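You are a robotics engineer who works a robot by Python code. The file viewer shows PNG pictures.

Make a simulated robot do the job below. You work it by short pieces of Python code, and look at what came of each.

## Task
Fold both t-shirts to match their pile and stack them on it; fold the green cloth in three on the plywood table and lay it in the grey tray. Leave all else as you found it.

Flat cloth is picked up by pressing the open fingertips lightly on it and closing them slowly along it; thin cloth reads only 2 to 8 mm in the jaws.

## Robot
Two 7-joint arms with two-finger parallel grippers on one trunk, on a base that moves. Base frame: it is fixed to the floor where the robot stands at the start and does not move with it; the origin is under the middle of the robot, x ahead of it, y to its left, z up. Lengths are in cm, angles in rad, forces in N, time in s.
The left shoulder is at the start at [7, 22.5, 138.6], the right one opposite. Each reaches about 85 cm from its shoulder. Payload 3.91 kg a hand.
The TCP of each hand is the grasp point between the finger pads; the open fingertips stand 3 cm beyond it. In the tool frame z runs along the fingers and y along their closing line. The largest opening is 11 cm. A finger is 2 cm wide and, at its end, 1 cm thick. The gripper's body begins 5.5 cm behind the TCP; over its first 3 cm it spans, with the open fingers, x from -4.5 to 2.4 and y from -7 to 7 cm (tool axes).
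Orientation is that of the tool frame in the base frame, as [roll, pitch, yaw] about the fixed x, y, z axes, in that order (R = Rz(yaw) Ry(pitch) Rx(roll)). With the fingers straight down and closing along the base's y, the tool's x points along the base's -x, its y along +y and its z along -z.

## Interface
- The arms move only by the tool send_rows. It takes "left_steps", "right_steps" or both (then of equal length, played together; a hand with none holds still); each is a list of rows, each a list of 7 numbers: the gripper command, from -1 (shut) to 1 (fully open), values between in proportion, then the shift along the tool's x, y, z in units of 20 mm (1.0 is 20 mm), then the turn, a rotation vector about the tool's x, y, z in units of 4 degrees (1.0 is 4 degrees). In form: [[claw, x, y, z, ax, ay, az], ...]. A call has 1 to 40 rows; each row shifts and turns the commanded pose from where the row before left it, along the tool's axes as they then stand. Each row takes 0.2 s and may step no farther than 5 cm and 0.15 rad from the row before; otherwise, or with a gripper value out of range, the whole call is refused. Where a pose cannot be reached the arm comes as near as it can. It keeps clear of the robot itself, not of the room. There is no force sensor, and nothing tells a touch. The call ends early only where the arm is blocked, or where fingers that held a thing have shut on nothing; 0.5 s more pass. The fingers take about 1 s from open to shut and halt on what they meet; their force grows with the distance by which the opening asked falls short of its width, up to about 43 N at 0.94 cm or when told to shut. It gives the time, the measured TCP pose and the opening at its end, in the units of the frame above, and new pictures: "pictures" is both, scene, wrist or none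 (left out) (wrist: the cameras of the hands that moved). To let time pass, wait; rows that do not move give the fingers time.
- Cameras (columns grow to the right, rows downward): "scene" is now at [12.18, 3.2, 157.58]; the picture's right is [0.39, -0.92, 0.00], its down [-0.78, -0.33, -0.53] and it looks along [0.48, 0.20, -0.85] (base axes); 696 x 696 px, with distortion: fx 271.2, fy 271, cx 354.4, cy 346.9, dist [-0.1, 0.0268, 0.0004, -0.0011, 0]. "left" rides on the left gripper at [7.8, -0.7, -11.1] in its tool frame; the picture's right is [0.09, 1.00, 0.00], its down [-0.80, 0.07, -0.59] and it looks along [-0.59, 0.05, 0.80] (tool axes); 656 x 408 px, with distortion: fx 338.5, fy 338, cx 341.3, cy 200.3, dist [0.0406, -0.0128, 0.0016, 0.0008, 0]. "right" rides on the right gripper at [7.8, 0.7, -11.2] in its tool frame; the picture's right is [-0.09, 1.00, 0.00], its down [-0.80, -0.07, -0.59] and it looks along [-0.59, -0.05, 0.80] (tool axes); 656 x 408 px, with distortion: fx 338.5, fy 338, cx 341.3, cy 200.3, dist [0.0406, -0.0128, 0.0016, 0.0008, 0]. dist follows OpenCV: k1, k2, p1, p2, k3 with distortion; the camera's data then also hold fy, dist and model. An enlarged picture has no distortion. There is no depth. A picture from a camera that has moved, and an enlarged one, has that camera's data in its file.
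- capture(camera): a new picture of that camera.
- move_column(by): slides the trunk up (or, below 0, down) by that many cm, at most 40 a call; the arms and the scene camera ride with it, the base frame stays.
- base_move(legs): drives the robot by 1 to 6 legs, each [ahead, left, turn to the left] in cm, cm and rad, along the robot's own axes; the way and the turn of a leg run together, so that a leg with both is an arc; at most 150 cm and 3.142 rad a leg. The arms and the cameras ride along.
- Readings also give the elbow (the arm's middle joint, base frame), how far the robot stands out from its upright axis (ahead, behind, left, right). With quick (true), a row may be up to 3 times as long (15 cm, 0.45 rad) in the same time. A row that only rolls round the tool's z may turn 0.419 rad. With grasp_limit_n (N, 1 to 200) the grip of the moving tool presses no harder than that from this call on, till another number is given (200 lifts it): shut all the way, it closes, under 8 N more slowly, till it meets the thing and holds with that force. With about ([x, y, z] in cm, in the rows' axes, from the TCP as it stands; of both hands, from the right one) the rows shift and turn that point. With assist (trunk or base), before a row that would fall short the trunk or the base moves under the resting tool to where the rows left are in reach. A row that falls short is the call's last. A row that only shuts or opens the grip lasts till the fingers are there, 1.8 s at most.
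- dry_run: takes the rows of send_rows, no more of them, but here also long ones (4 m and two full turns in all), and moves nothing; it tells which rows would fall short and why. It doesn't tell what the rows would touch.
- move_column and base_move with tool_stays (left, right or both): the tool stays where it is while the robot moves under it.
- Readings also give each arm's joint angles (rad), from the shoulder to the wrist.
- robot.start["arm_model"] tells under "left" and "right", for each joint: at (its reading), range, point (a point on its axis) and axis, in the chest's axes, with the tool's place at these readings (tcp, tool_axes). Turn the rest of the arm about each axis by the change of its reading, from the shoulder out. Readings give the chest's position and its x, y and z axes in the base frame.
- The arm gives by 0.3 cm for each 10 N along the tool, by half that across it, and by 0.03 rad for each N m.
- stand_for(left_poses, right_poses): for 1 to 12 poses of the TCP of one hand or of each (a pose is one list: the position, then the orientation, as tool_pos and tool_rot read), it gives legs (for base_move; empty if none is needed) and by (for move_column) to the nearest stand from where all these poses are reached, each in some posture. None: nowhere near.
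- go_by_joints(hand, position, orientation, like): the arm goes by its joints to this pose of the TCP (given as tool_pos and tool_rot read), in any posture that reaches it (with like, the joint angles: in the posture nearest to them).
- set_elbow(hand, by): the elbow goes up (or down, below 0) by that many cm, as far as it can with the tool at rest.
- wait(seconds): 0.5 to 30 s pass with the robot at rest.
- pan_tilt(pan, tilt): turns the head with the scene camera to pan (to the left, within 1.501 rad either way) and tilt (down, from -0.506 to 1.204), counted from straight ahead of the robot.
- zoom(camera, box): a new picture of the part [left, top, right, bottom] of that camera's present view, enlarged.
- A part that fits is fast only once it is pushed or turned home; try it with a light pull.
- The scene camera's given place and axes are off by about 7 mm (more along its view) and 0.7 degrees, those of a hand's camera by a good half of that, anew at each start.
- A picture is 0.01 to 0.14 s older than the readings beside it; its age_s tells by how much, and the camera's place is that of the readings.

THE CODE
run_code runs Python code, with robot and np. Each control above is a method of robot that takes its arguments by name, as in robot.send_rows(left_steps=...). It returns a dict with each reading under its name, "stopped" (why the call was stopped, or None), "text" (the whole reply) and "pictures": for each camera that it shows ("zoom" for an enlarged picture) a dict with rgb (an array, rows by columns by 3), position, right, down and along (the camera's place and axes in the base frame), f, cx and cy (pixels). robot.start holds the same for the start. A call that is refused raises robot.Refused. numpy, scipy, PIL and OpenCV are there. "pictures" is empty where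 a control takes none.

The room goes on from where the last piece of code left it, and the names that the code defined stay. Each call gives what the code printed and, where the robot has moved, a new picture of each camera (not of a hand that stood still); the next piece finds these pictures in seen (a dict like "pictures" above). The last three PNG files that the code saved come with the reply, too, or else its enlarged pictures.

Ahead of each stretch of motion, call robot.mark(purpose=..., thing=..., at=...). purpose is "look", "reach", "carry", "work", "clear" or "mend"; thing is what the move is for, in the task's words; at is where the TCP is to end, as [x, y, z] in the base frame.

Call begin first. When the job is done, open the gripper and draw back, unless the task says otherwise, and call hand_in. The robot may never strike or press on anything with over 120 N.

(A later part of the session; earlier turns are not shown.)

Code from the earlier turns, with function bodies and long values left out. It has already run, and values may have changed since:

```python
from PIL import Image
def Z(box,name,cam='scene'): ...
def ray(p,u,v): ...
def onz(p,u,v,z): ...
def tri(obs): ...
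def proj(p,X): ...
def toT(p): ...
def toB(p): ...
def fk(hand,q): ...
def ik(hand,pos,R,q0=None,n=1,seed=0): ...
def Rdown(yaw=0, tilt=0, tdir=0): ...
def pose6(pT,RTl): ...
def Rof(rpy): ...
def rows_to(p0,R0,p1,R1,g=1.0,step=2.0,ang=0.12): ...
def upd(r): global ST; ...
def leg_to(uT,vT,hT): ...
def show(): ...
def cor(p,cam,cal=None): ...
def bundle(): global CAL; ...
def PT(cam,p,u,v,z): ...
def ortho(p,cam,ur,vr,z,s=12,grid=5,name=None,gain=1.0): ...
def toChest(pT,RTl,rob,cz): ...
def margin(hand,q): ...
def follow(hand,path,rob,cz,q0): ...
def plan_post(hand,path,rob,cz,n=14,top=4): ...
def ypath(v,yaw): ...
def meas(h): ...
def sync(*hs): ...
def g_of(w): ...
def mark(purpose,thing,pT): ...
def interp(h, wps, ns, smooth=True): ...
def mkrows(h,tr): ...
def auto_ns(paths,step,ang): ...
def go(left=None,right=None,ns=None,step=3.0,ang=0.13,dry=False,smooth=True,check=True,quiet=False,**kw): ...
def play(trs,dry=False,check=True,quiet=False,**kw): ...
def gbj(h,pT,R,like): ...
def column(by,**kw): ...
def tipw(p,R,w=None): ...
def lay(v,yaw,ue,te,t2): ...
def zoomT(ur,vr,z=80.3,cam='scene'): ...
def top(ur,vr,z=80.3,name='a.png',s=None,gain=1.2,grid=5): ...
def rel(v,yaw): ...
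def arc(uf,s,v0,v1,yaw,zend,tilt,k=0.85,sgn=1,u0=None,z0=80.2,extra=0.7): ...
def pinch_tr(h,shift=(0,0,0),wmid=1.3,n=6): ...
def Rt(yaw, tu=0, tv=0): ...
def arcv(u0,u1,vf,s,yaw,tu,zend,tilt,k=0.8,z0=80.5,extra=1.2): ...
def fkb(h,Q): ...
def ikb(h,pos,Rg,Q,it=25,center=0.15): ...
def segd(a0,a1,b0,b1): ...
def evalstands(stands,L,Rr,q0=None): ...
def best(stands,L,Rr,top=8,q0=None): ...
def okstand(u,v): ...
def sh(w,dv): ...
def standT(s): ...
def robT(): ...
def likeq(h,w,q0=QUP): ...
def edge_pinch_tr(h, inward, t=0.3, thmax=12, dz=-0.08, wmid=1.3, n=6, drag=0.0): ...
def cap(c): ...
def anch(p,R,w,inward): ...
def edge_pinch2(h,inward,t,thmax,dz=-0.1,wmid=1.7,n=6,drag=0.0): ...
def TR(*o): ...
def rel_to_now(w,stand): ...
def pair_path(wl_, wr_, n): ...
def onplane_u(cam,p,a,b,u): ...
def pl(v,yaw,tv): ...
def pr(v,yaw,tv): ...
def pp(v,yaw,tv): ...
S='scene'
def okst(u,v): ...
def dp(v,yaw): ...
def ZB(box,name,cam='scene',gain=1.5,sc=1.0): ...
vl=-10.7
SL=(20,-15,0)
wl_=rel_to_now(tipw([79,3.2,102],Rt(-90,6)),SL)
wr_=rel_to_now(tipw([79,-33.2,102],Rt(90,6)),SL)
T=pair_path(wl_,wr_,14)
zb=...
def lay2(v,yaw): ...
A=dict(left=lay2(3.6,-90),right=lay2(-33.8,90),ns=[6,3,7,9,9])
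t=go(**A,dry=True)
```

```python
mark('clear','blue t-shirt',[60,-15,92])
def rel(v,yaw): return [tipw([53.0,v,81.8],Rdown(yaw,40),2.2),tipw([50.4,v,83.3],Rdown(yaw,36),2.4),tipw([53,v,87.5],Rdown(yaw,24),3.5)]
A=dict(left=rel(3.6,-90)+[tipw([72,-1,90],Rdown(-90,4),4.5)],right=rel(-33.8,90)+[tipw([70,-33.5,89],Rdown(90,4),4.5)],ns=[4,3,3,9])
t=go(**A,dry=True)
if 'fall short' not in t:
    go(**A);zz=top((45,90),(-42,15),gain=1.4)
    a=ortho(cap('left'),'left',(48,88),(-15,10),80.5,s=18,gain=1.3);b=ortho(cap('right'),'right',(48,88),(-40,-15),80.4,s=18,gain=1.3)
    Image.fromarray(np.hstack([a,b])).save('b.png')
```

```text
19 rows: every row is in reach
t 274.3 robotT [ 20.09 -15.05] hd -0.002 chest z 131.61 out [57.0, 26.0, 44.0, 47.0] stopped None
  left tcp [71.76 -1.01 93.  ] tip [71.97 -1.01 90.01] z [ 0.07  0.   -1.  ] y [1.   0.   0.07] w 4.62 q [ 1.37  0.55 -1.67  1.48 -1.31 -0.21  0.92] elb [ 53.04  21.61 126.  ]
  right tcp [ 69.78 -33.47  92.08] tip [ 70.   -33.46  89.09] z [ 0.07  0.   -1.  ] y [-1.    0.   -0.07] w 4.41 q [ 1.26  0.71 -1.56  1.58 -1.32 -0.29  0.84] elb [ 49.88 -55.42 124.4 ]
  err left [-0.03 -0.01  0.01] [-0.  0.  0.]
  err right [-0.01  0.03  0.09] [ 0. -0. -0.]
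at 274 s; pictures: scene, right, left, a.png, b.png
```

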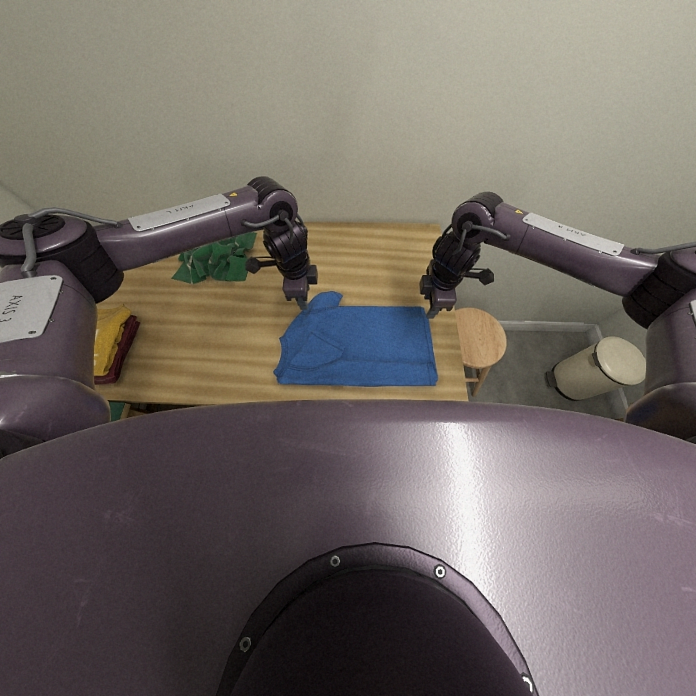

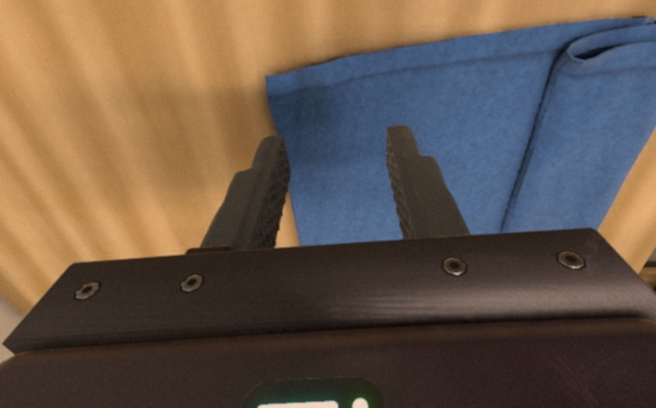

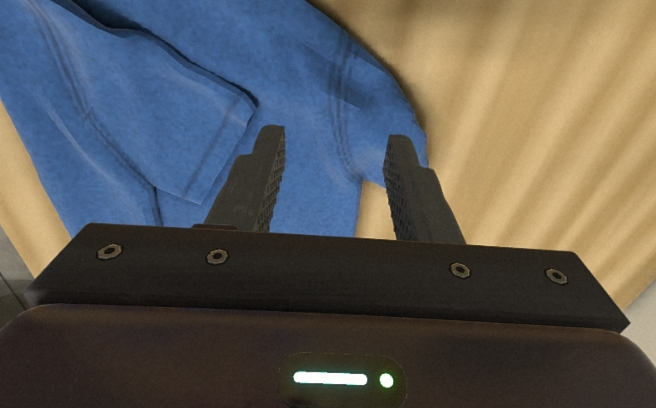

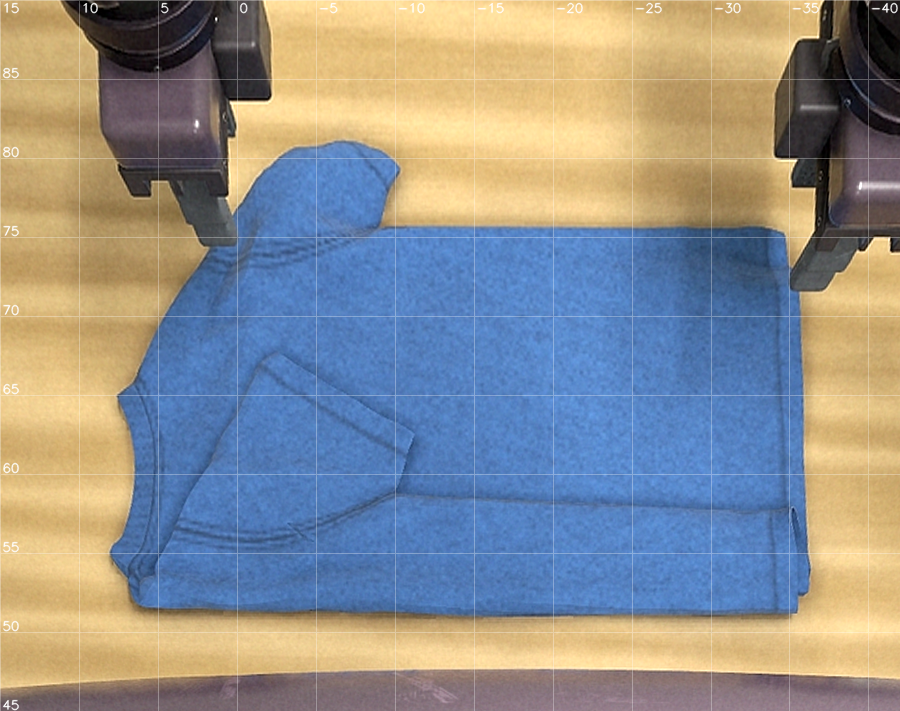

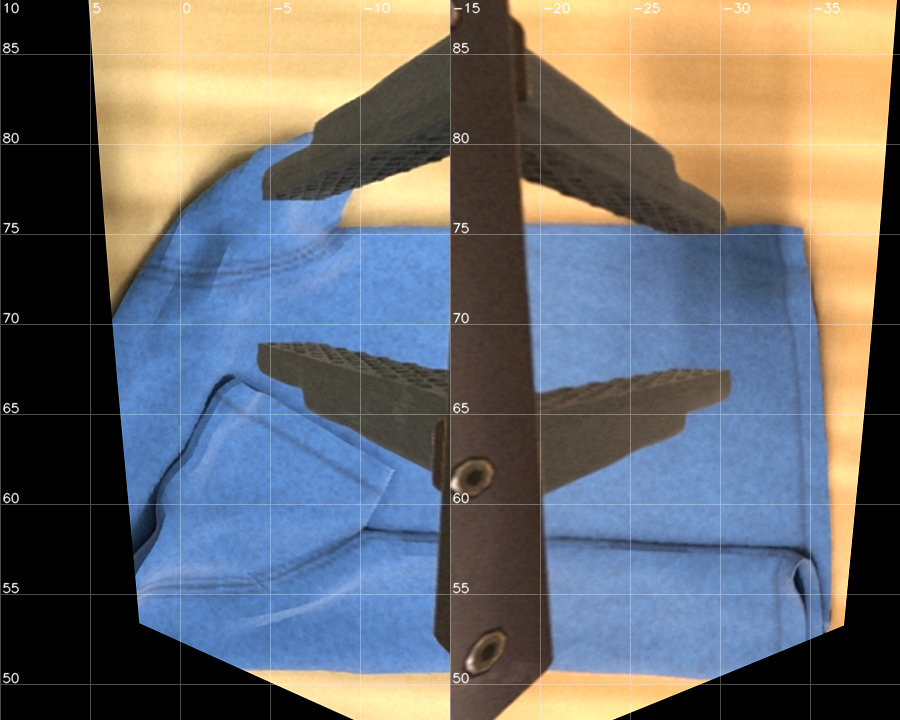

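```python
INu=(-1,0,0)
mark('reach','blue t-shirt',[77,-19,83.1])
go(left=[anch([78.3,-4.8,84],Rdown(-90,0),4.5,INu),anch([78.3,-4.8,80.25],Rdown(-90,-2),4.5,INu)],right=[anch([73.1,-33,84],Rdown(90,0),4.5,INu),anch([73.1,-33,80.12],Rdown(90,-3),4.5,INu)],ns=[5,4])
mark('work','blue t-shirt',[61,-19,84.5])
T={'left':edge_pinch2('left',INu,.35,5,dz=0,wmid=1.3,drag=.2),'right':edge_pinch2('right',INu,.3,16,dz=0,wmid=1.3,drag=.2)}
t=play(T,dry=True)
if 'fall short' not in t:
    play(T)
    fL=arc(69.1,9.3,-4.8,-4.6,-90,82.0,32);fR=arc(69.1,4.1,-33,-33.5,90,81.4,32,k=1.0)
    go(left=fL[:2],right=fR[:2],ns=[4,4]);zz=top((45,90),(-42,15),gain=1.4);zr=ZB([230,40,450,220],'b.png','right',gain=1.3)
```

```text
t 276.6 robotT [ 20.09 -15.05] hd -0.002 chest z 131.64 out [67.0, 26.0, 29.0, 38.0] stopped None
  left tcp [81.   -4.95 83.4 ] tip [80.9  -4.96 80.4 ] z [-0.03 -0.   -1.  ] y [ 1.    0.   -0.03] w 4.6 q [ 1.24 -0.18 -2.35  0.24 -1.03  0.58  0.71] elb [ 54.19   0.76 120.9 ]
  right tcp [ 75.51 -33.08  83.16] tip [ 75.36 -33.08  80.16] z [-0.05 -0.   -1.  ] y [-1.    0.    0.05] w 4.39 q [ 1.22  0.36 -1.71  0.9  -1.2  -0.07  0.55] elb [ 53.87 -46.15 121.4 ]
  err left [ 0.35 -0.15  0.23] [-0. -0.  0.]
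  err right [ 0.01 -0.08  0.16] [-0. -0. -0.]
10 rows: every row is in reach
t 278.8 robotT [ 20.09 -15.05] hd -0.002 chest z 131.57 out [66.0, 26.0, 29.0, 29.0] stopped None
  left tcp [79.55 -4.87 83.4 ] tip [79.33 -4.88 80.41] z [-0.07 -0.   -1.  ] y [ 1.   -0.01 -0.07] w 0.23 q [ 1.32 -0.1  -2.31  0.46 -1.02  0.53  0.78] elb [ 55.41   3.17 122.8 ]
  right tcp [ 75.32 -33.02  83.17] tip [ 74.53 -33.01  80.28] z [-0.27  0.   -0.96] y [-0.96  0.    0.27] w 0.23 q [ 1.24 -0.03 -2.19  0.28 -1.3   0.56  0.41] elb [ 54.86 -34.97 120.7 ]
  err left [ 0.34 -0.07  0.2 ] [-0.01 -0.02 -0.01]
  err right [ 0.76 -0.02  0.29] [ 0.   -0.01 -0.  ]
t 281.2 robotT [ 20.09 -15.05] hd -0.002 chest z 131.57 out [56.0, 26.0, 41.0, 48.0] stopped None
  left tcp [71.67 -4.77 91.21] tip [72.37 -4.77 88.29] z [ 0.23  0.   -0.97] y [0.97 0.   0.23] w 0.23 q [ 1.57  0.43 -2.05  1.6  -0.99 -0.23  1.16] elb [ 55.    18.52 130.6 ]
  right tcp [ 70.12 -33.17  87.51] tip [ 70.78 -33.17  84.58] z [ 0.22 -0.   -0.98] y [-0.98  0.   -0.22] w 0.23 q [ 1.15  0.74 -1.59  1.61 -1.1  -0.48  0.76] elb [ 48.4  -56.11 122.  ]
  err left [-0.24 -0.05 -0.05] [ 0.   -0.02  0.  ]
  err right [-0.    0.03  0.06] [-0. -0. -0.]
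at 281 s; pictures: scene, right, left, a.png, b.png
```

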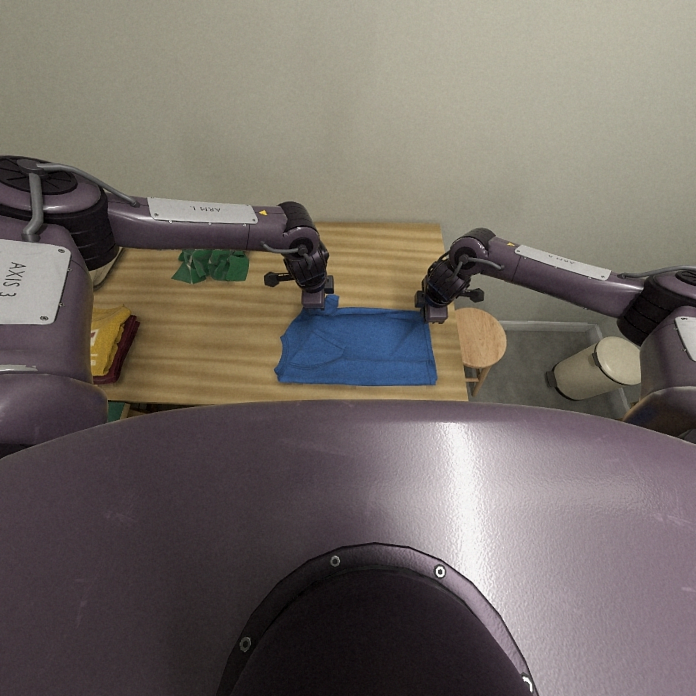

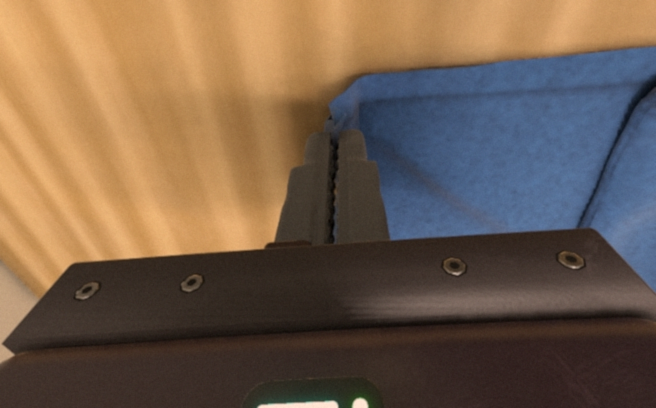

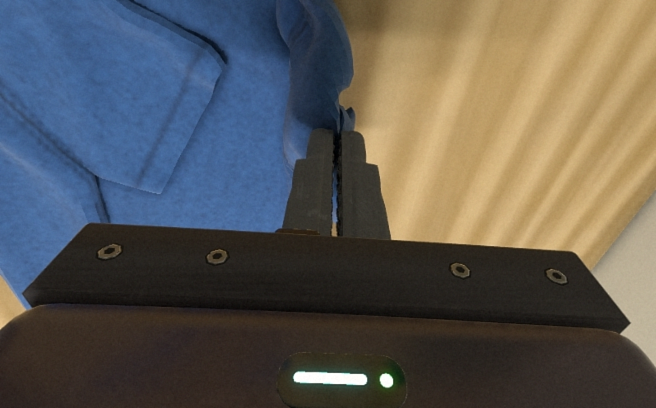

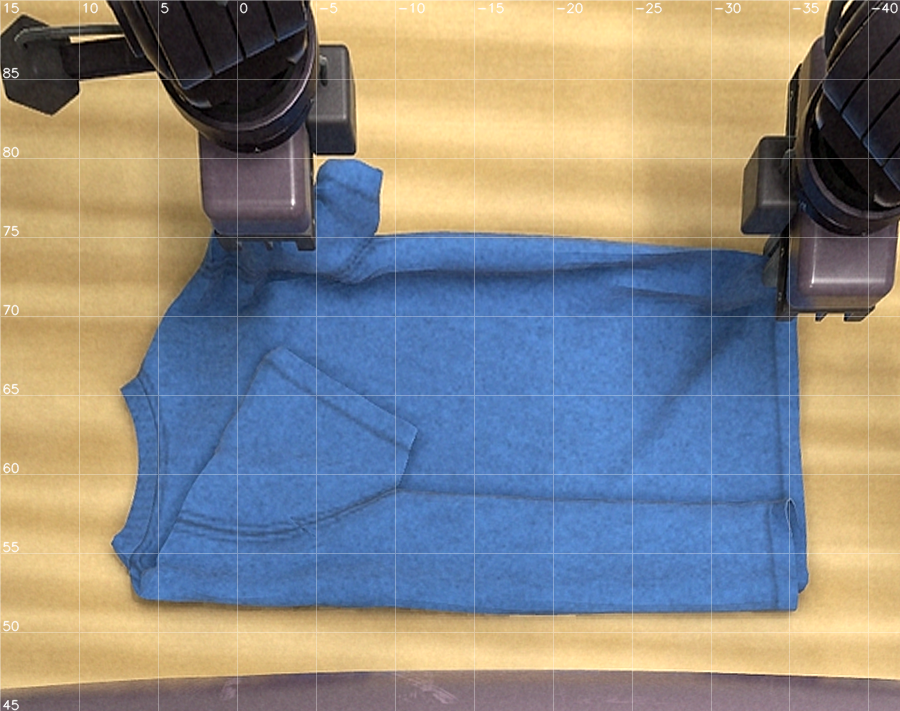

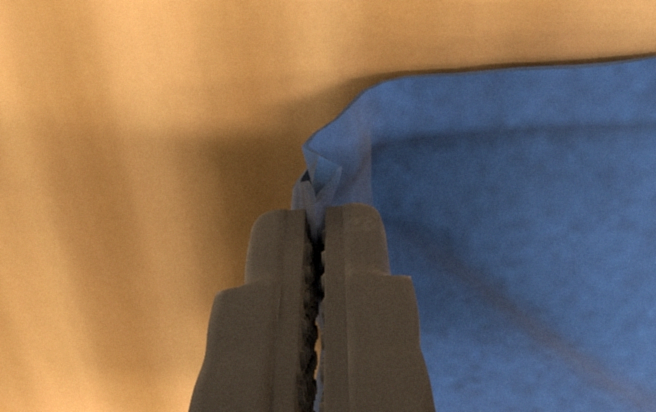

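```python
fL=arc(69.3,9.3,-4.8,-3.6,-90,82.0,32,extra=.3);fR=arc(69.1,4.1,-33,-33.9,90,81.4,32,k=1.0,extra=.2)
go(left=fL[2:],right=fR[2:],ns=[4,4,4]);zz=top((45,90),(-42,15),80.8,gain=1.4)
```

```text
t 284.4 robotT [ 20.09 -15.05] hd -0.002 chest z 131.46 out [46.0, 26.0, 44.0, 53.0] stopped None
  left tcp [58.67 -3.58 84.24] tip [60.31 -3.58 81.73] z [ 0.55 -0.   -0.84] y [ 0.84 -0.    0.55] w 0.21 q [ 1.36  0.52 -2.29  1.98 -0.6  -1.03  1.17] elb [ 52.79  21.28 124.5 ]
  right tcp [ 63.61 -33.9   83.96] tip [ 65.2  -33.9   81.42] z [ 0.53 -0.   -0.85] y [-0.85  0.   -0.53] w 0.23 q [ 1.    0.96 -1.84  1.93 -0.33 -0.89  0.42] elb [ 42.36 -60.96 120.9 ]
  err left [-0.04  0.02 -0.3 ] [-0.   -0.02 -0.  ]
  err right [-0.    0.    0.02] [ 0. -0. -0.]
at 284 s; pictures: scene, right, left, a.png
```

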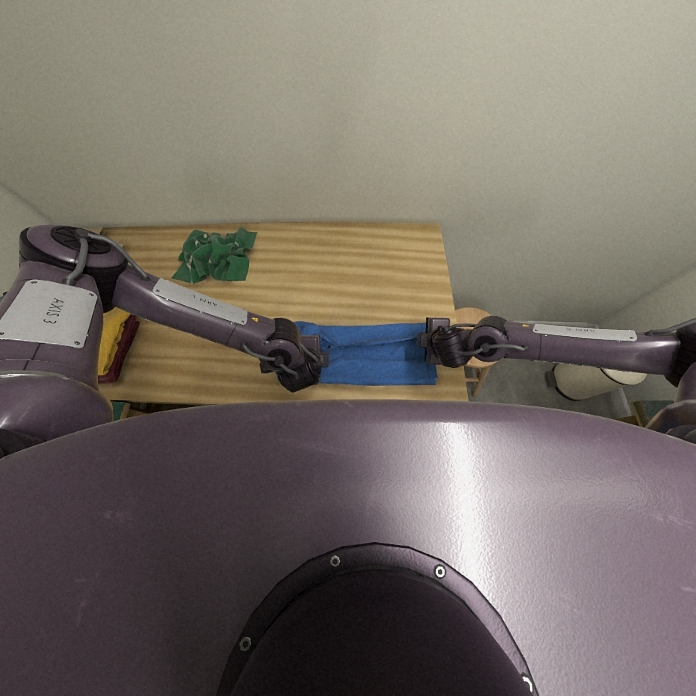

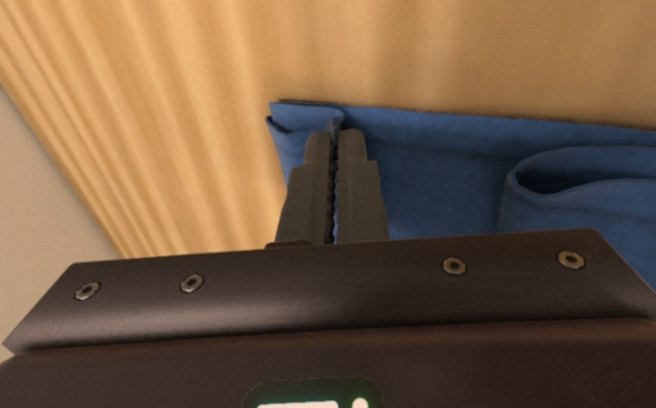

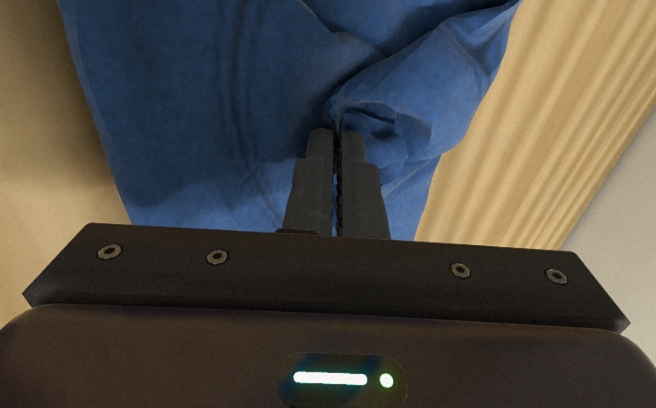

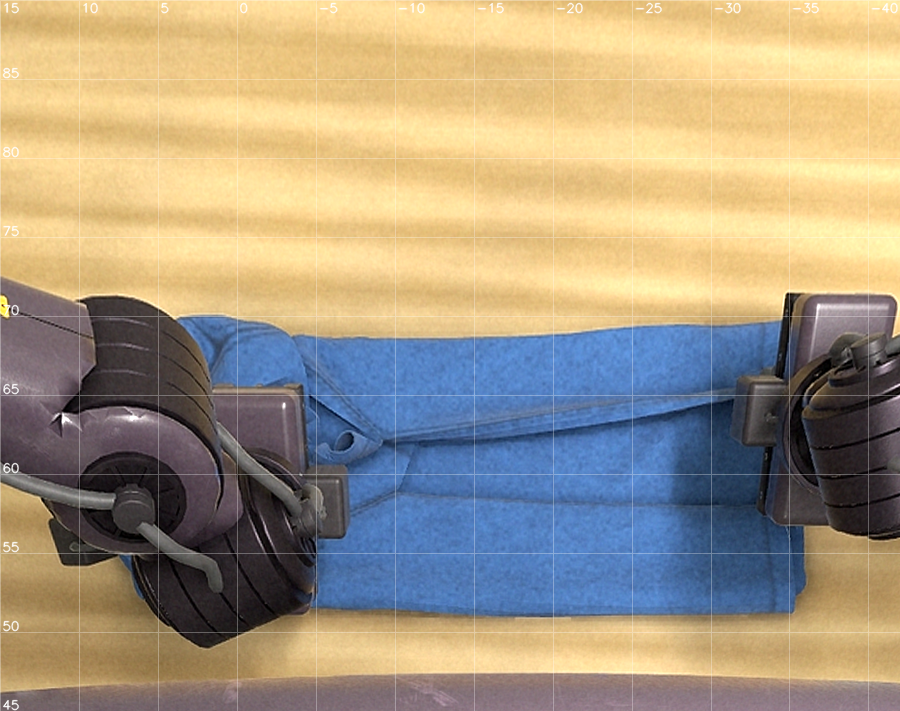

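```python
sync('left')
mark('clear','blue t-shirt',[58,-15,94])
A=dict(left=[tipw([59.8,-3.7,81.9],Rdown(-90,32),2.2),tipw([57,-3.7,82.8],Rdown(-90,32),2.4),tipw([57,6,91],Rdown(-100,10),4.5)],
       right=[tipw([64.6,-33.9,81.5],Rdown(90,32),2.0),tipw([61.5,-33.9,82.0],Rdown(90,32),2.2),tipw([60,-35,90],Rdown(75,10),4.5)],ns=[4,3,6])
t=go(**A,dry=True)
if 'fall short' not in t:
    go(**A);zz=top((45,80),(-42,15),80.8,gain=1.4,s=20)
```

```text
13 rows: every row is in reach
t 288.1 robotT [ 20.09 -15.05] hd -0.002 chest z 131.59 out [44.0, 26.0, 54.0, 53.0] stopped None
  left tcp [56.49  6.07 93.82] tip [57.01  6.07 90.86] z [ 0.17  0.   -0.99] y [ 0.97 -0.17  0.17] w 4.5 q [ 1.64  0.98 -2.12  2.21 -1.07 -0.42  0.97] elb [ 45.15  31.52 131.81]
  right tcp [ 59.46 -34.89  92.99] tip [ 60.01 -34.9   90.04] z [ 0.18 -0.   -0.98] y [-0.95  0.26 -0.18] w 4.54 q [ 1.1   0.98 -1.48  2.07 -1.32 -0.53  1.27] elb [ 43.46 -61.2  123.4 ]
  err left [ 0.01  0.07 -0.13] [0. 0. 0.]
  err right [-0.01  0.11  0.04] [-0.01 -0.01 -0.  ]
at 288 s; pictures: scene, right, left, a.png
```

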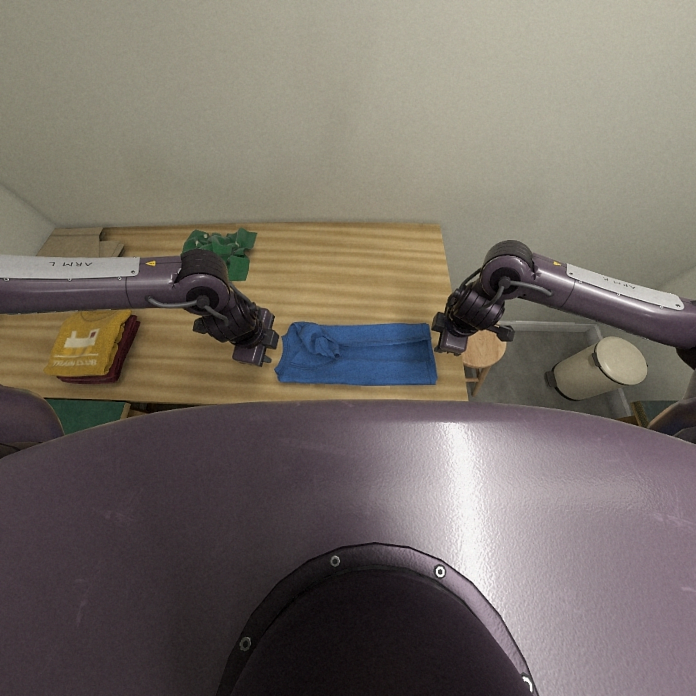

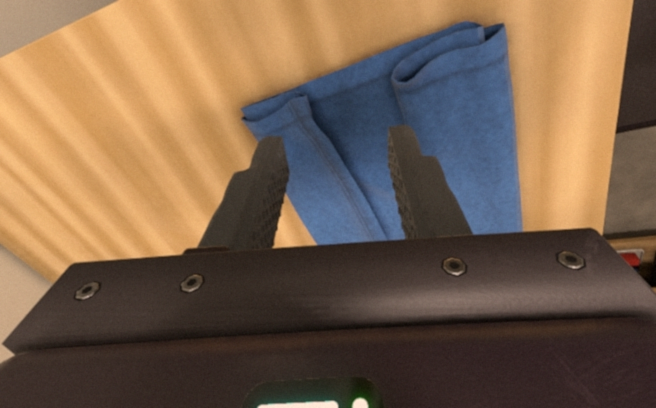

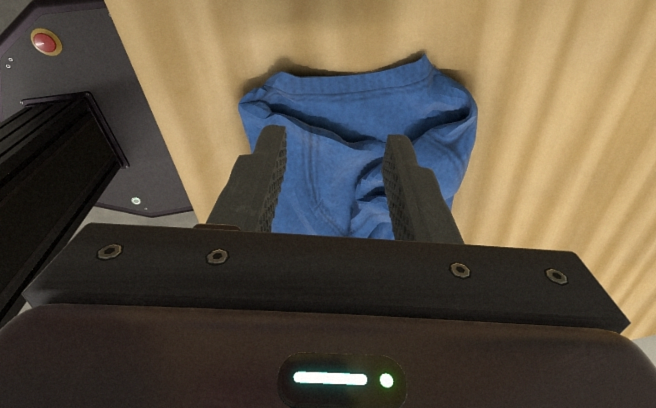

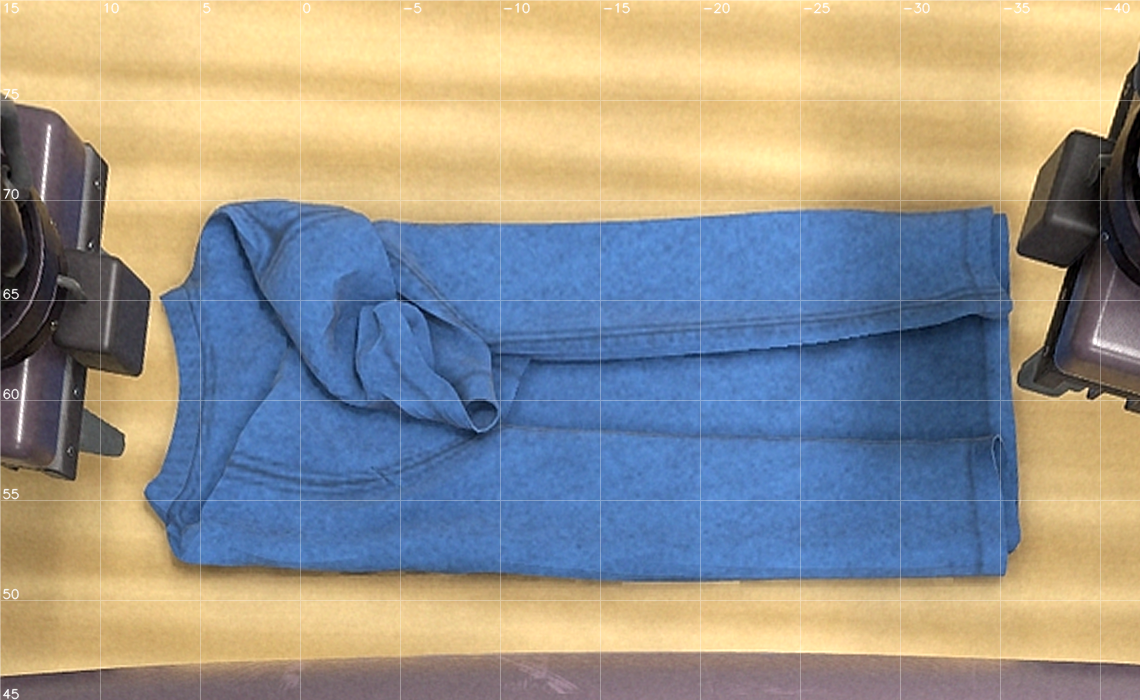

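```python
zb15=ZB([270,305,360,395],'a.png',gain=1.6);zl15=ZB([280,70,500,250],'b.png','left',gain=1.4,sc=1.4)
```

```text
at 288 s; pictures: a.png, b.png
```

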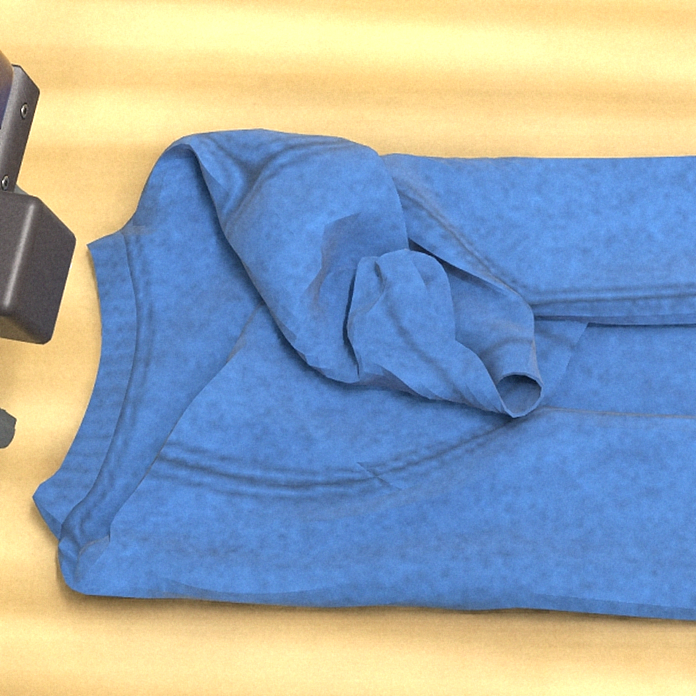

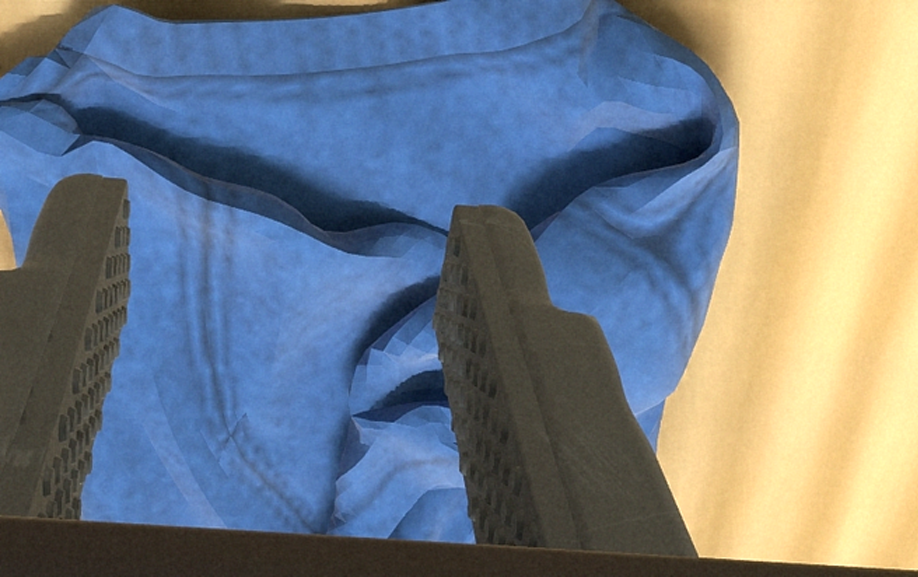

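```python
print(TR((S,zb15,360,381),('left',zl15,352/1.4,416/1.4)))
print(TR((S,zb15,190,148),('left',zl15,714/1.4,150/1.4)))
print(TR((S,zb15,378,154),('left',zl15,665/1.4,398/1.4)))
print(TR((S,zb15,372,472),('left',zl15,232/1.4,436/1.4)))
print(TR((S,zb15,34,497),('left',zl15,113/1.4,6/1.4)))
for n,a,b in(('cuff tip',420,252),('cuff tip2',365,258),('roll',515,415)):print(n,[PT(S,zb15,a,b,h) for h in(82,83)])
```

```text
(array([59.22, -3.61, 82.09]), [0.01, 0.01])
(array([67.81,  2.94, 83.29]), [0.01, 0.01])
(array([67.49, -3.91, 83.33]), [0.08, 0.08])
(array([56.05, -4.12, 81.39]), [0.02, 0.02])
(array([55.01,  7.44, 81.73]), [0.01, 0.01])
cuff tip [array([64.28, -5.45, 82.  ]), array([63.8 , -5.58, 83.  ])]
cuff tip2 [array([64.04, -3.48, 82.  ]), array([63.56, -3.64, 83.  ])]
roll [array([57.97, -9.09, 82.  ]), array([57.58, -9.17, 83.  ])]
at 288 s; pictures: none, as the robot has not moved
```

```python
mark('work','blue t-shirt',[54,-5,85])
A=dict(left=[tipw([65.8,-4.2,86],Rdown(-90,0),0),tipw([65.9,-4.5,82.0],Rdown(-90,0),0),tipw([60,-4.7,81.9],Rdown(-90,0),0),tipw([53.5,-5,81.9],Rdown(-90,0),0),tipw([52,0,90],Rdown(-100,5),3)],ns=[6,3,5,5,4])
t=go(**A,dry=True)
if 'fall short' not in t:
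    go(**A);zz=top((45,80),(-42,15),80.8,gain=1.4,s=20)
```

```text
23 rows: every row is in reach
t 293.4 robotT [ 20.09 -15.05] hd -0.002 chest z 131.61 out [44.0, 26.0, 49.0, 53.0] stopped None
  left tcp [51.81  0.05 92.84] tip [52.06  0.04 89.85] z [ 0.08 -0.   -1.  ] y [ 0.98 -0.17  0.08] w 3.0 q [ 1.57  0.74 -2.09  2.25 -1.14 -0.4   1.26] elb [ 50.24  26.58 130.7 ]
  right tcp [ 59.48 -34.93  92.96] tip [ 60.01 -34.93  90.01] z [ 0.18 -0.   -0.98] y [-0.95  0.26 -0.17] w 4.54 q [ 1.1   0.98 -1.48  2.07 -1.32 -0.53  1.27] elb [ 43.5  -61.11 123.4 ]
  err left [ 0.07  0.05 -0.15] [-0.    0.01  0.01]
at 293 s; pictures: scene, left, a.png
```

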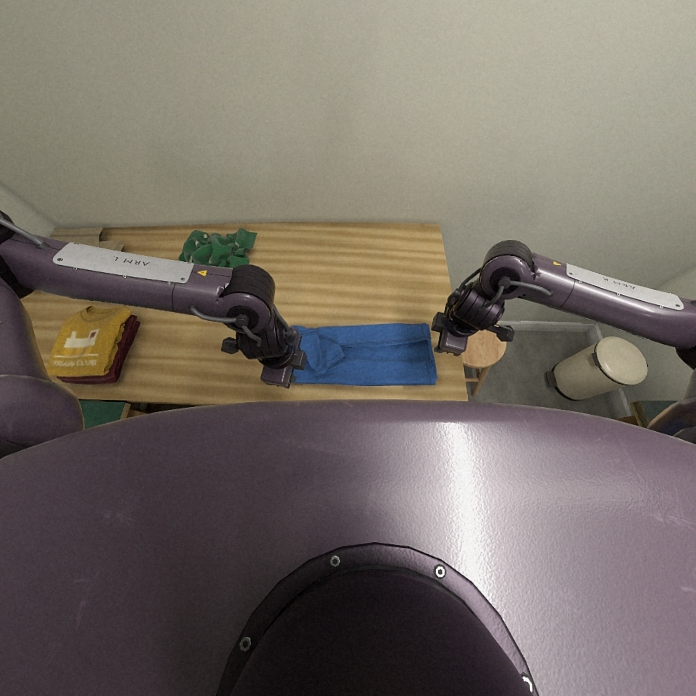

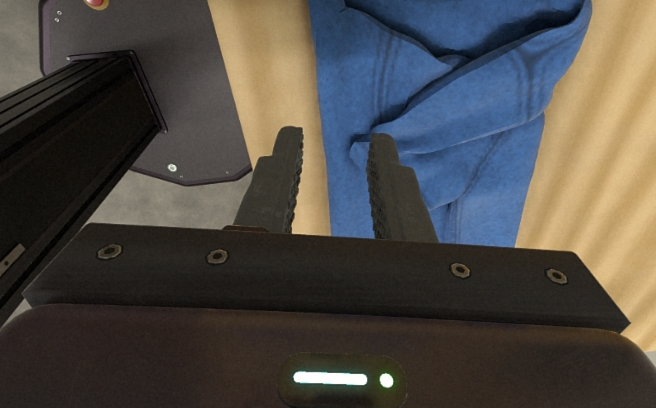

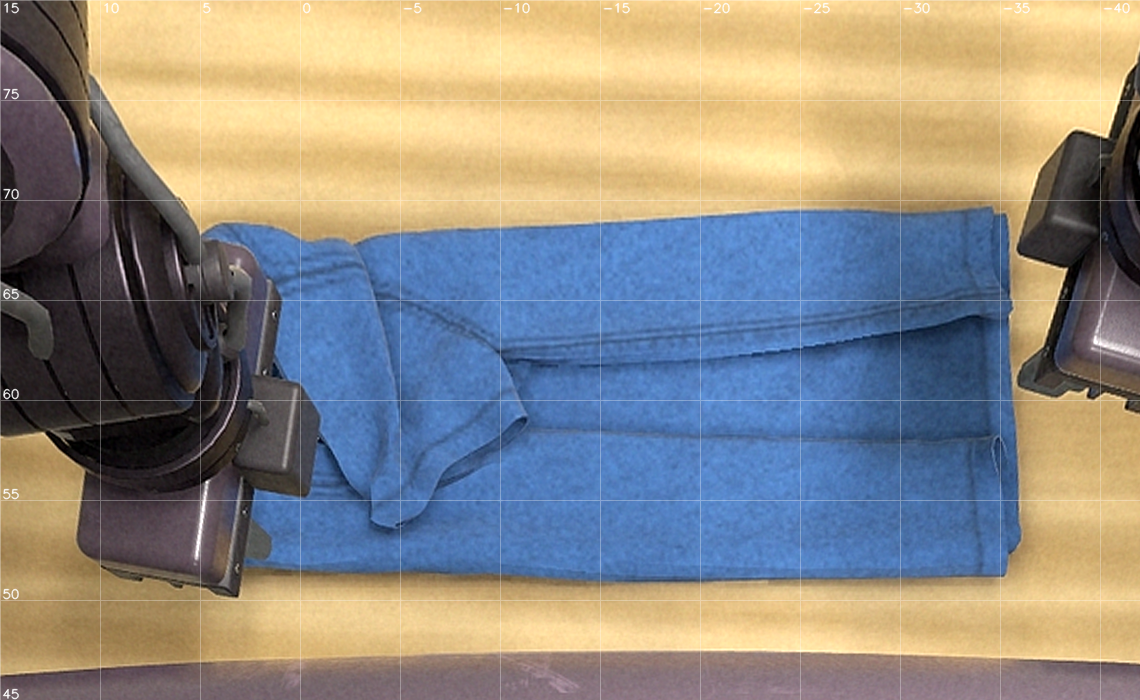

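```python
D=19
def pth(u,yaw,tu,tilt): return [tipw([u,-35.2,80.4],Rt(yaw,tu)),tipw([u,-33.5,80.4],Rt(yaw,tu,14)),tipw([u,-25,93.5],Rt(yaw,tu,-3)),sh(tipw([u,2.8,82.5],Rt(yaw,tu,tilt)),-D),sh(tipw([u,5,85],Rt(yaw,tu,tilt)),-D),sh(tipw([u,-13,81],Rt(yaw,tu,18)),-D),sh(tipw([u,-7,103],Rt(yaw,tu,0)),-D)]
stands=[(u,v,hd,cz) for u in range(19,27) for v in range(-6,8,1) for hd in range(-70,-34,5) for cz in(131.6,)]
bb=best(stands,pth(66.6,180,-9,-22),pth(54.3,0,15,-12),top=4);SA=bb[0][0]
mark('reach','blue t-shirt',[60,-35.2,83.3])
r=upd(robot.base_move(legs=[leg_to(SA[0],SA[1],np.radians(SA[2]))]));sync();show()
A=dict(left=[tipw([66,-24,90],Rt(-170,-4),4.5),tipw([66.6,-35.2,84],Rt(180,-9),4.5)],right=[tipw([46,-38,90],Rt(10,13),4.5),tipw([54.3,-35.2,84],Rt(0,15),4.5)],ns=[10,6])
t=go(**A,dry=True)
if 'fall short' not in t: go(**A)
```

```text
(26, 4, -60, 131.6) err 0.00 mar 0.16 arms 18.9 body 10.4 [ 1.37  0.35 -2.08  1.01 -0.94  0.28  0.23] [ 1.22  0.18 -1.86  1.28 -0.87 -0.24  1.56]
(26, 6, -65, 131.6) err 0.00 mar 0.15 arms 19.0 body 11.3 [ 1.37  0.44 -2.07  1.03 -0.93  0.28  0.25] [ 1.22  0.06 -1.86  1.12 -0.88 -0.17  1.47]
(25, 4, -60, 131.6) err 0.00 mar 0.15 arms 18.3 body 11.0 [ 1.37  0.35 -2.08  0.99 -0.94  0.3   0.21] [ 1.22  0.15 -1.86  1.24 -0.87 -0.23  1.56]
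(26, 5, -65, 131.6) err 0.00 mar 0.14 arms 19.6 body 10.5 [ 1.37  0.47 -2.07  1.09 -0.93  0.26  0.26] [ 1.21  0.06 -1.86  1.15 -0.88 -0.19  1.49]
t 296.3 robotT [26.1   4.31] hd -1.057 chest z 131.61 out [44.0, 26.0, 49.0, 53.0] stopped None
  left tcp [ 54.68 -16.04  92.82] tip [ 54.8  -16.26  89.83] z [ 0.04 -0.07 -1.  ] y [ 0.34 -0.94  0.08] w 3.0 q [ 1.57  0.74 -2.09  2.25 -1.14 -0.4   1.26] elb [ 76.99  -1.73 130.7 ]
  right tcp [ 28.01 -39.91  92.99] tip [ 28.27 -40.38  90.04] z [ 0.09 -0.16 -0.98] y [-0.24  0.96 -0.17] w 4.54 q [ 1.1   0.98 -1.48  2.07 -1.32 -0.53  1.27] elb [ -2.83 -38.92 123.4 ]
16 rows: every row is in reach
t 300.5 robotT [26.1   4.31] hd -1.057 chest z 131.62 out [61.0, 26.0, 42.0, 34.0] stopped None
  left tcp [ 67.05 -35.18  86.96] tip [ 66.57 -35.2   84.  ] z [-0.16 -0.01 -0.99] y [ 0.   -1.    0.01] w 4.5 q [ 1.47  0.43 -2.08  1.17 -0.97  0.27  0.3 ] elb [ 72.19  -9.59 127.9 ]
  right tcp [ 53.52 -35.25  86.94] tip [ 54.29 -35.27  84.04] z [ 0.26 -0.01 -0.97] y [ 0.    1.   -0.01] w 4.54 q [ 1.08  0.24 -1.52  1.35 -1.09 -0.44  1.44] elb [ 18.18 -38.17 117.7 ]
  err left [-0.02  0.02 -0.  ] [-0.01  0.    0.  ]
  err right [ 0.   -0.05  0.04] [-0.01  0.   -0.  ]
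at 300 s; pictures: scene, right, left
```

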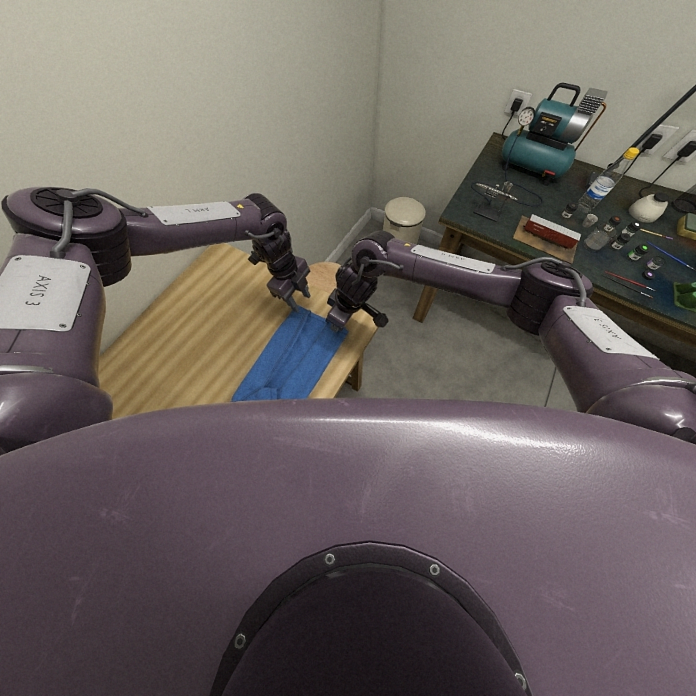

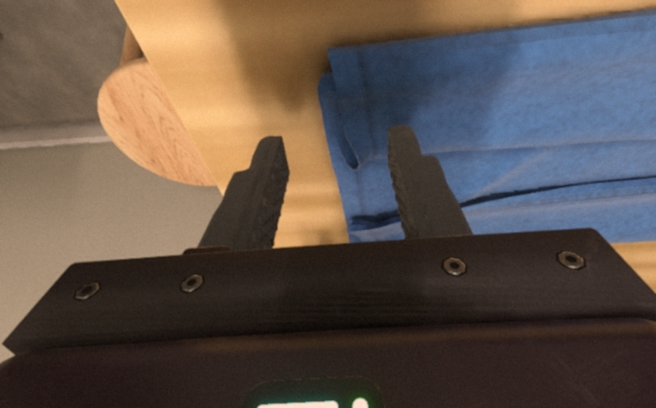

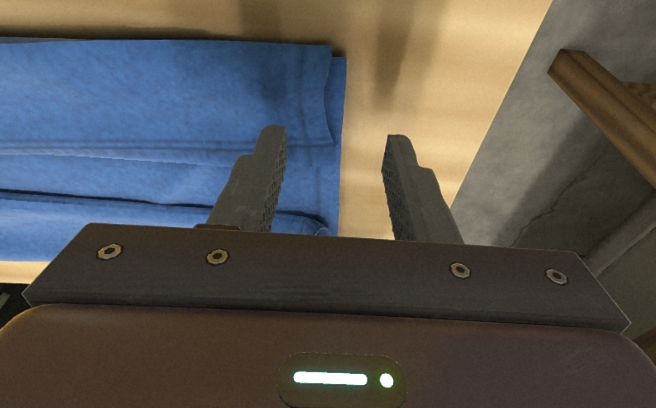

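```python
INv=(0,1,0)
go(left=[anch([66.7,-32.4,80.55],Rt(180,-9,4),4.5,INv)],right=[anch([54.3,-32.6,80.65],Rt(0,15,4),4.5,INv)],ns=[4])
mark('work','blue t-shirt',[60,2.5,85.5])
T={'left':edge_pinch2('left',INv,.42,14,dz=-.03,wmid=1.3,drag=.3),'right':edge_pinch2('right',INv,.42,14,dz=-.03,wmid=1.3,drag=.3)}
play(T)
go(left=[tipw([66.6,-31.2,86],Rt(180,-9,6)),tipw([66.5,-25,93.2],Rt(180,-9,-3))],right=[tipw([54.3,-31.4,86],Rt(0,15,6)),tipw([54.3,-25.2,93.2],Rt(0,15,-3))],ns=[5,6])
```

```text
t 302.0 robotT [26.1   4.31] hd -1.057 chest z 131.63 out [63.0, 26.0, 38.0, 34.0] stopped None
  left tcp [ 67.14 -34.89  83.39] tip [ 66.67 -34.69  80.43] z [-0.16  0.07 -0.99] y [-0.   -1.   -0.07] w 4.5 q [ 1.39  0.31 -2.13  0.98 -0.98  0.34  0.25] elb [ 69.69 -11.68 125.5 ]
  right tcp [ 53.52 -35.11  83.43] tip [ 54.28 -34.91  80.54] z [ 0.26  0.07 -0.96] y [-0.01  1.    0.07] w 4.54 q [ 1.03  0.21 -1.53  1.22 -1.03 -0.35  1.34] elb [ 18.61 -37.15 116.3 ]
  err left [-0.02 -0.03  0.04] [-0.  0.  0.]
  err right [-0.03 -0.06  0.04] [ 0.  0. -0.]
t 304.1 robotT [26.1   4.31] hd -1.057 chest z 131.62 out [65.0, 26.0, 32.0, 33.0] stopped None
  left tcp [ 67.11 -34.04  83.43] tip [ 66.65 -33.32  80.55] z [-0.15  0.24 -0.96] y [-0.   -0.97 -0.24] w 0.34 q [ 1.36  0.11 -2.25  0.69 -1.15  0.57  0.17] elb [ 64.9 -15.1 124.1]
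  right tcp [ 53.45 -34.12  83.4 ] tip [ 54.22 -33.41  80.59] z [ 0.26  0.24 -0.94] y [-0.01  0.97  0.24] w 0.51 q [ 1.01  0.19 -1.48  1.12 -1.08 -0.18  1.3 ] elb [ 18.95 -36.86 115.9 ]
  err left [-0.05 -0.19  0.14] [-0. -0.  0.]
  err right [-0.08 -0.07  0.08] [-0.  0.  0.]
t 307.5 robotT [26.1   4.31] hd -1.057 chest z 131.62 out [52.0, 26.0, 53.0, 29.0] stopped None
  left tcp [ 66.94 -24.77  96.27] tip [ 66.46 -24.93  93.31] z [-0.16 -0.05 -0.99] y [ 0.01 -1.    0.05] w 0.34 q [ 1.67  0.9  -2.    1.81 -1.1   0.1   0.39] elb [ 78.3    2.71 132.8 ]
  right tcp [ 53.49 -24.9   96.08] tip [ 54.26 -25.06  93.18] z [ 0.26 -0.05 -0.97] y [ 0.    1.   -0.05] w 0.34 q [ 1.29  0.13 -1.61  1.71 -1.31 -0.46  2.  ] elb [ 22.22 -38.88 123.1 ]
  err left [-0.03  0.08  0.11] [-0.  0.  0.]
  err right [-0.03  0.14 -0.01] [-0.  0.  0.]
at 308 s; pictures: scene, right, left
```

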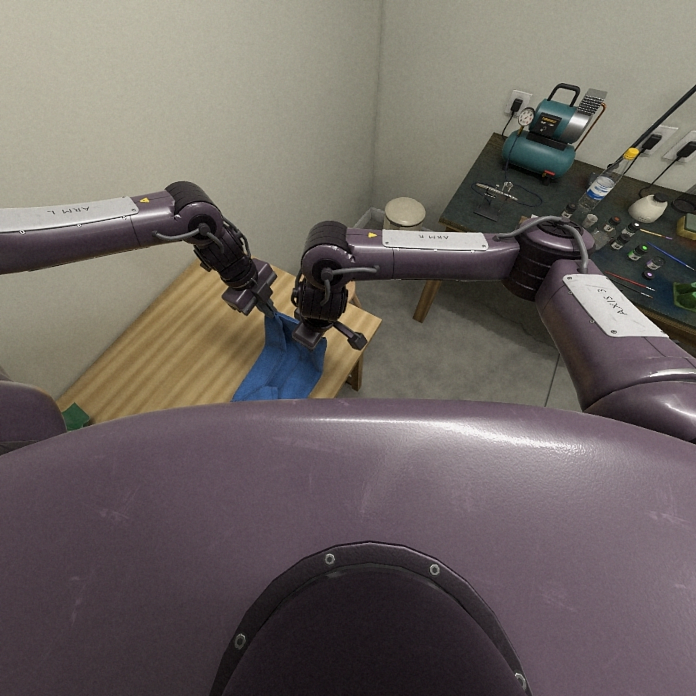

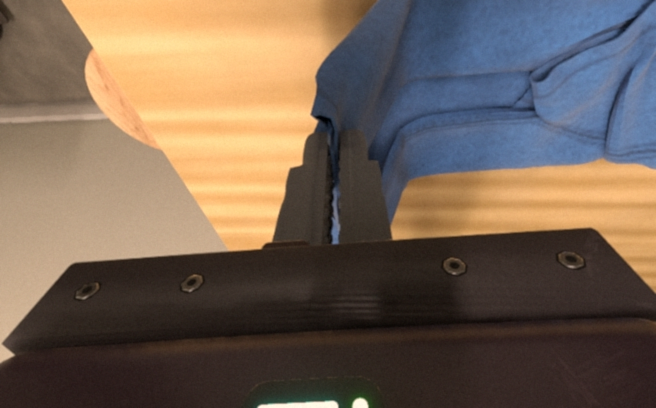

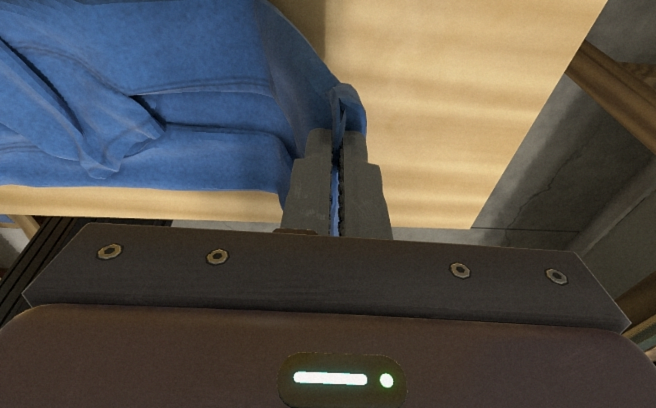

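```python
u0,v0,h0=robT()
r=upd(robot.base_move(legs=[leg_to(u0,v0+18,h0)]));sync();show()
a=ortho(cap('left'),'left',(45,75),(-22,13),81.2,s=18,gain=1.3);b=ortho(cap('right'),'right',(45,75),(-22,13),81.2,s=18,gain=1.3)
Image.fromarray(np.hstack([a,b])).save('a.png')
for tlv,trv in((-25,-15),(-25,-10),(-15,-5)):
    A=dict(left=[tipw([66.0,-1,88],Rt(180,-9,tlv*.6)),tipw([65.6,2.2,83.3],Rt(180,-9,tlv))],right=[tipw([54.2,-1,88],Rt(0,15,trv*.6)),tipw([54.0,2.2,82.5],Rt(0,15,trv))],ns=[5,5])
    t=go(**A,dry=True)
    if 'fall short' not in t: go(**A);break
a=ortho(cap('left'),'left',(45,75),(-22,13),81.2,s=18,gain=1.3);b=ortho(cap('right'),'right',(45,75),(-22,13),81.2,s=18,gain=1.3)
Image.fromarray(np.hstack([a,b])).save('b.png')
```

```text
t 309.6 robotT [25.53 22.73] hd -1.052 chest z 131.62 out [52.0, 26.0, 53.0, 29.0] stopped None
  left tcp [66.82 -6.54 96.25] tip [66.34 -6.71 93.29] z [-0.16 -0.06 -0.99] y [ 0.01 -1.    0.05] w 0.34 q [ 1.67  0.9  -2.    1.81 -1.1   0.1   0.39] elb [ 78.19  20.85 132.7 ]
  right tcp [53.36 -6.71 96.17] tip [54.13 -6.88 93.27] z [ 0.26 -0.05 -0.97] y [ 0.    1.   -0.06] w 0.34 q [ 1.29  0.13 -1.61  1.71 -1.31 -0.46  2.  ] elb [ 22.21 -20.77 123.2 ]
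10 rows: every row is in reach
t 312.6 robotT [25.54 22.72] hd -1.052 chest z 131.63 out [40.0, 26.0, 59.0, 29.0] stopped None
  left tcp [65.99  3.33 85.96] tip [65.53  2.08 83.27] z [-0.15 -0.42 -0.9 ] y [ 0.03 -0.91  0.42] w 0.34 q [ 1.33  1.35 -2.18  2.04 -0.35 -0.23 -0.1 ] elb [ 77.83  34.77 128.5 ]
  right tcp [53.18  2.88 85.3 ] tip [53.96  2.12 82.51] z [ 0.26 -0.25 -0.93] y [ 0.04  0.97 -0.25] w 0.34 q [ 1.12 -0.21 -1.94  1.51 -1.21 -0.8   2.22] elb [ 29.27 -13.21 118.3 ]
  err left [-0.06 -0.13 -0.02] [0.01 0.   0.  ]
  err right [-0.06 -0.09  0.  ] [ 0.   -0.01 -0.  ]
at 313 s; pictures: scene, right, left, a.png, b.png
```

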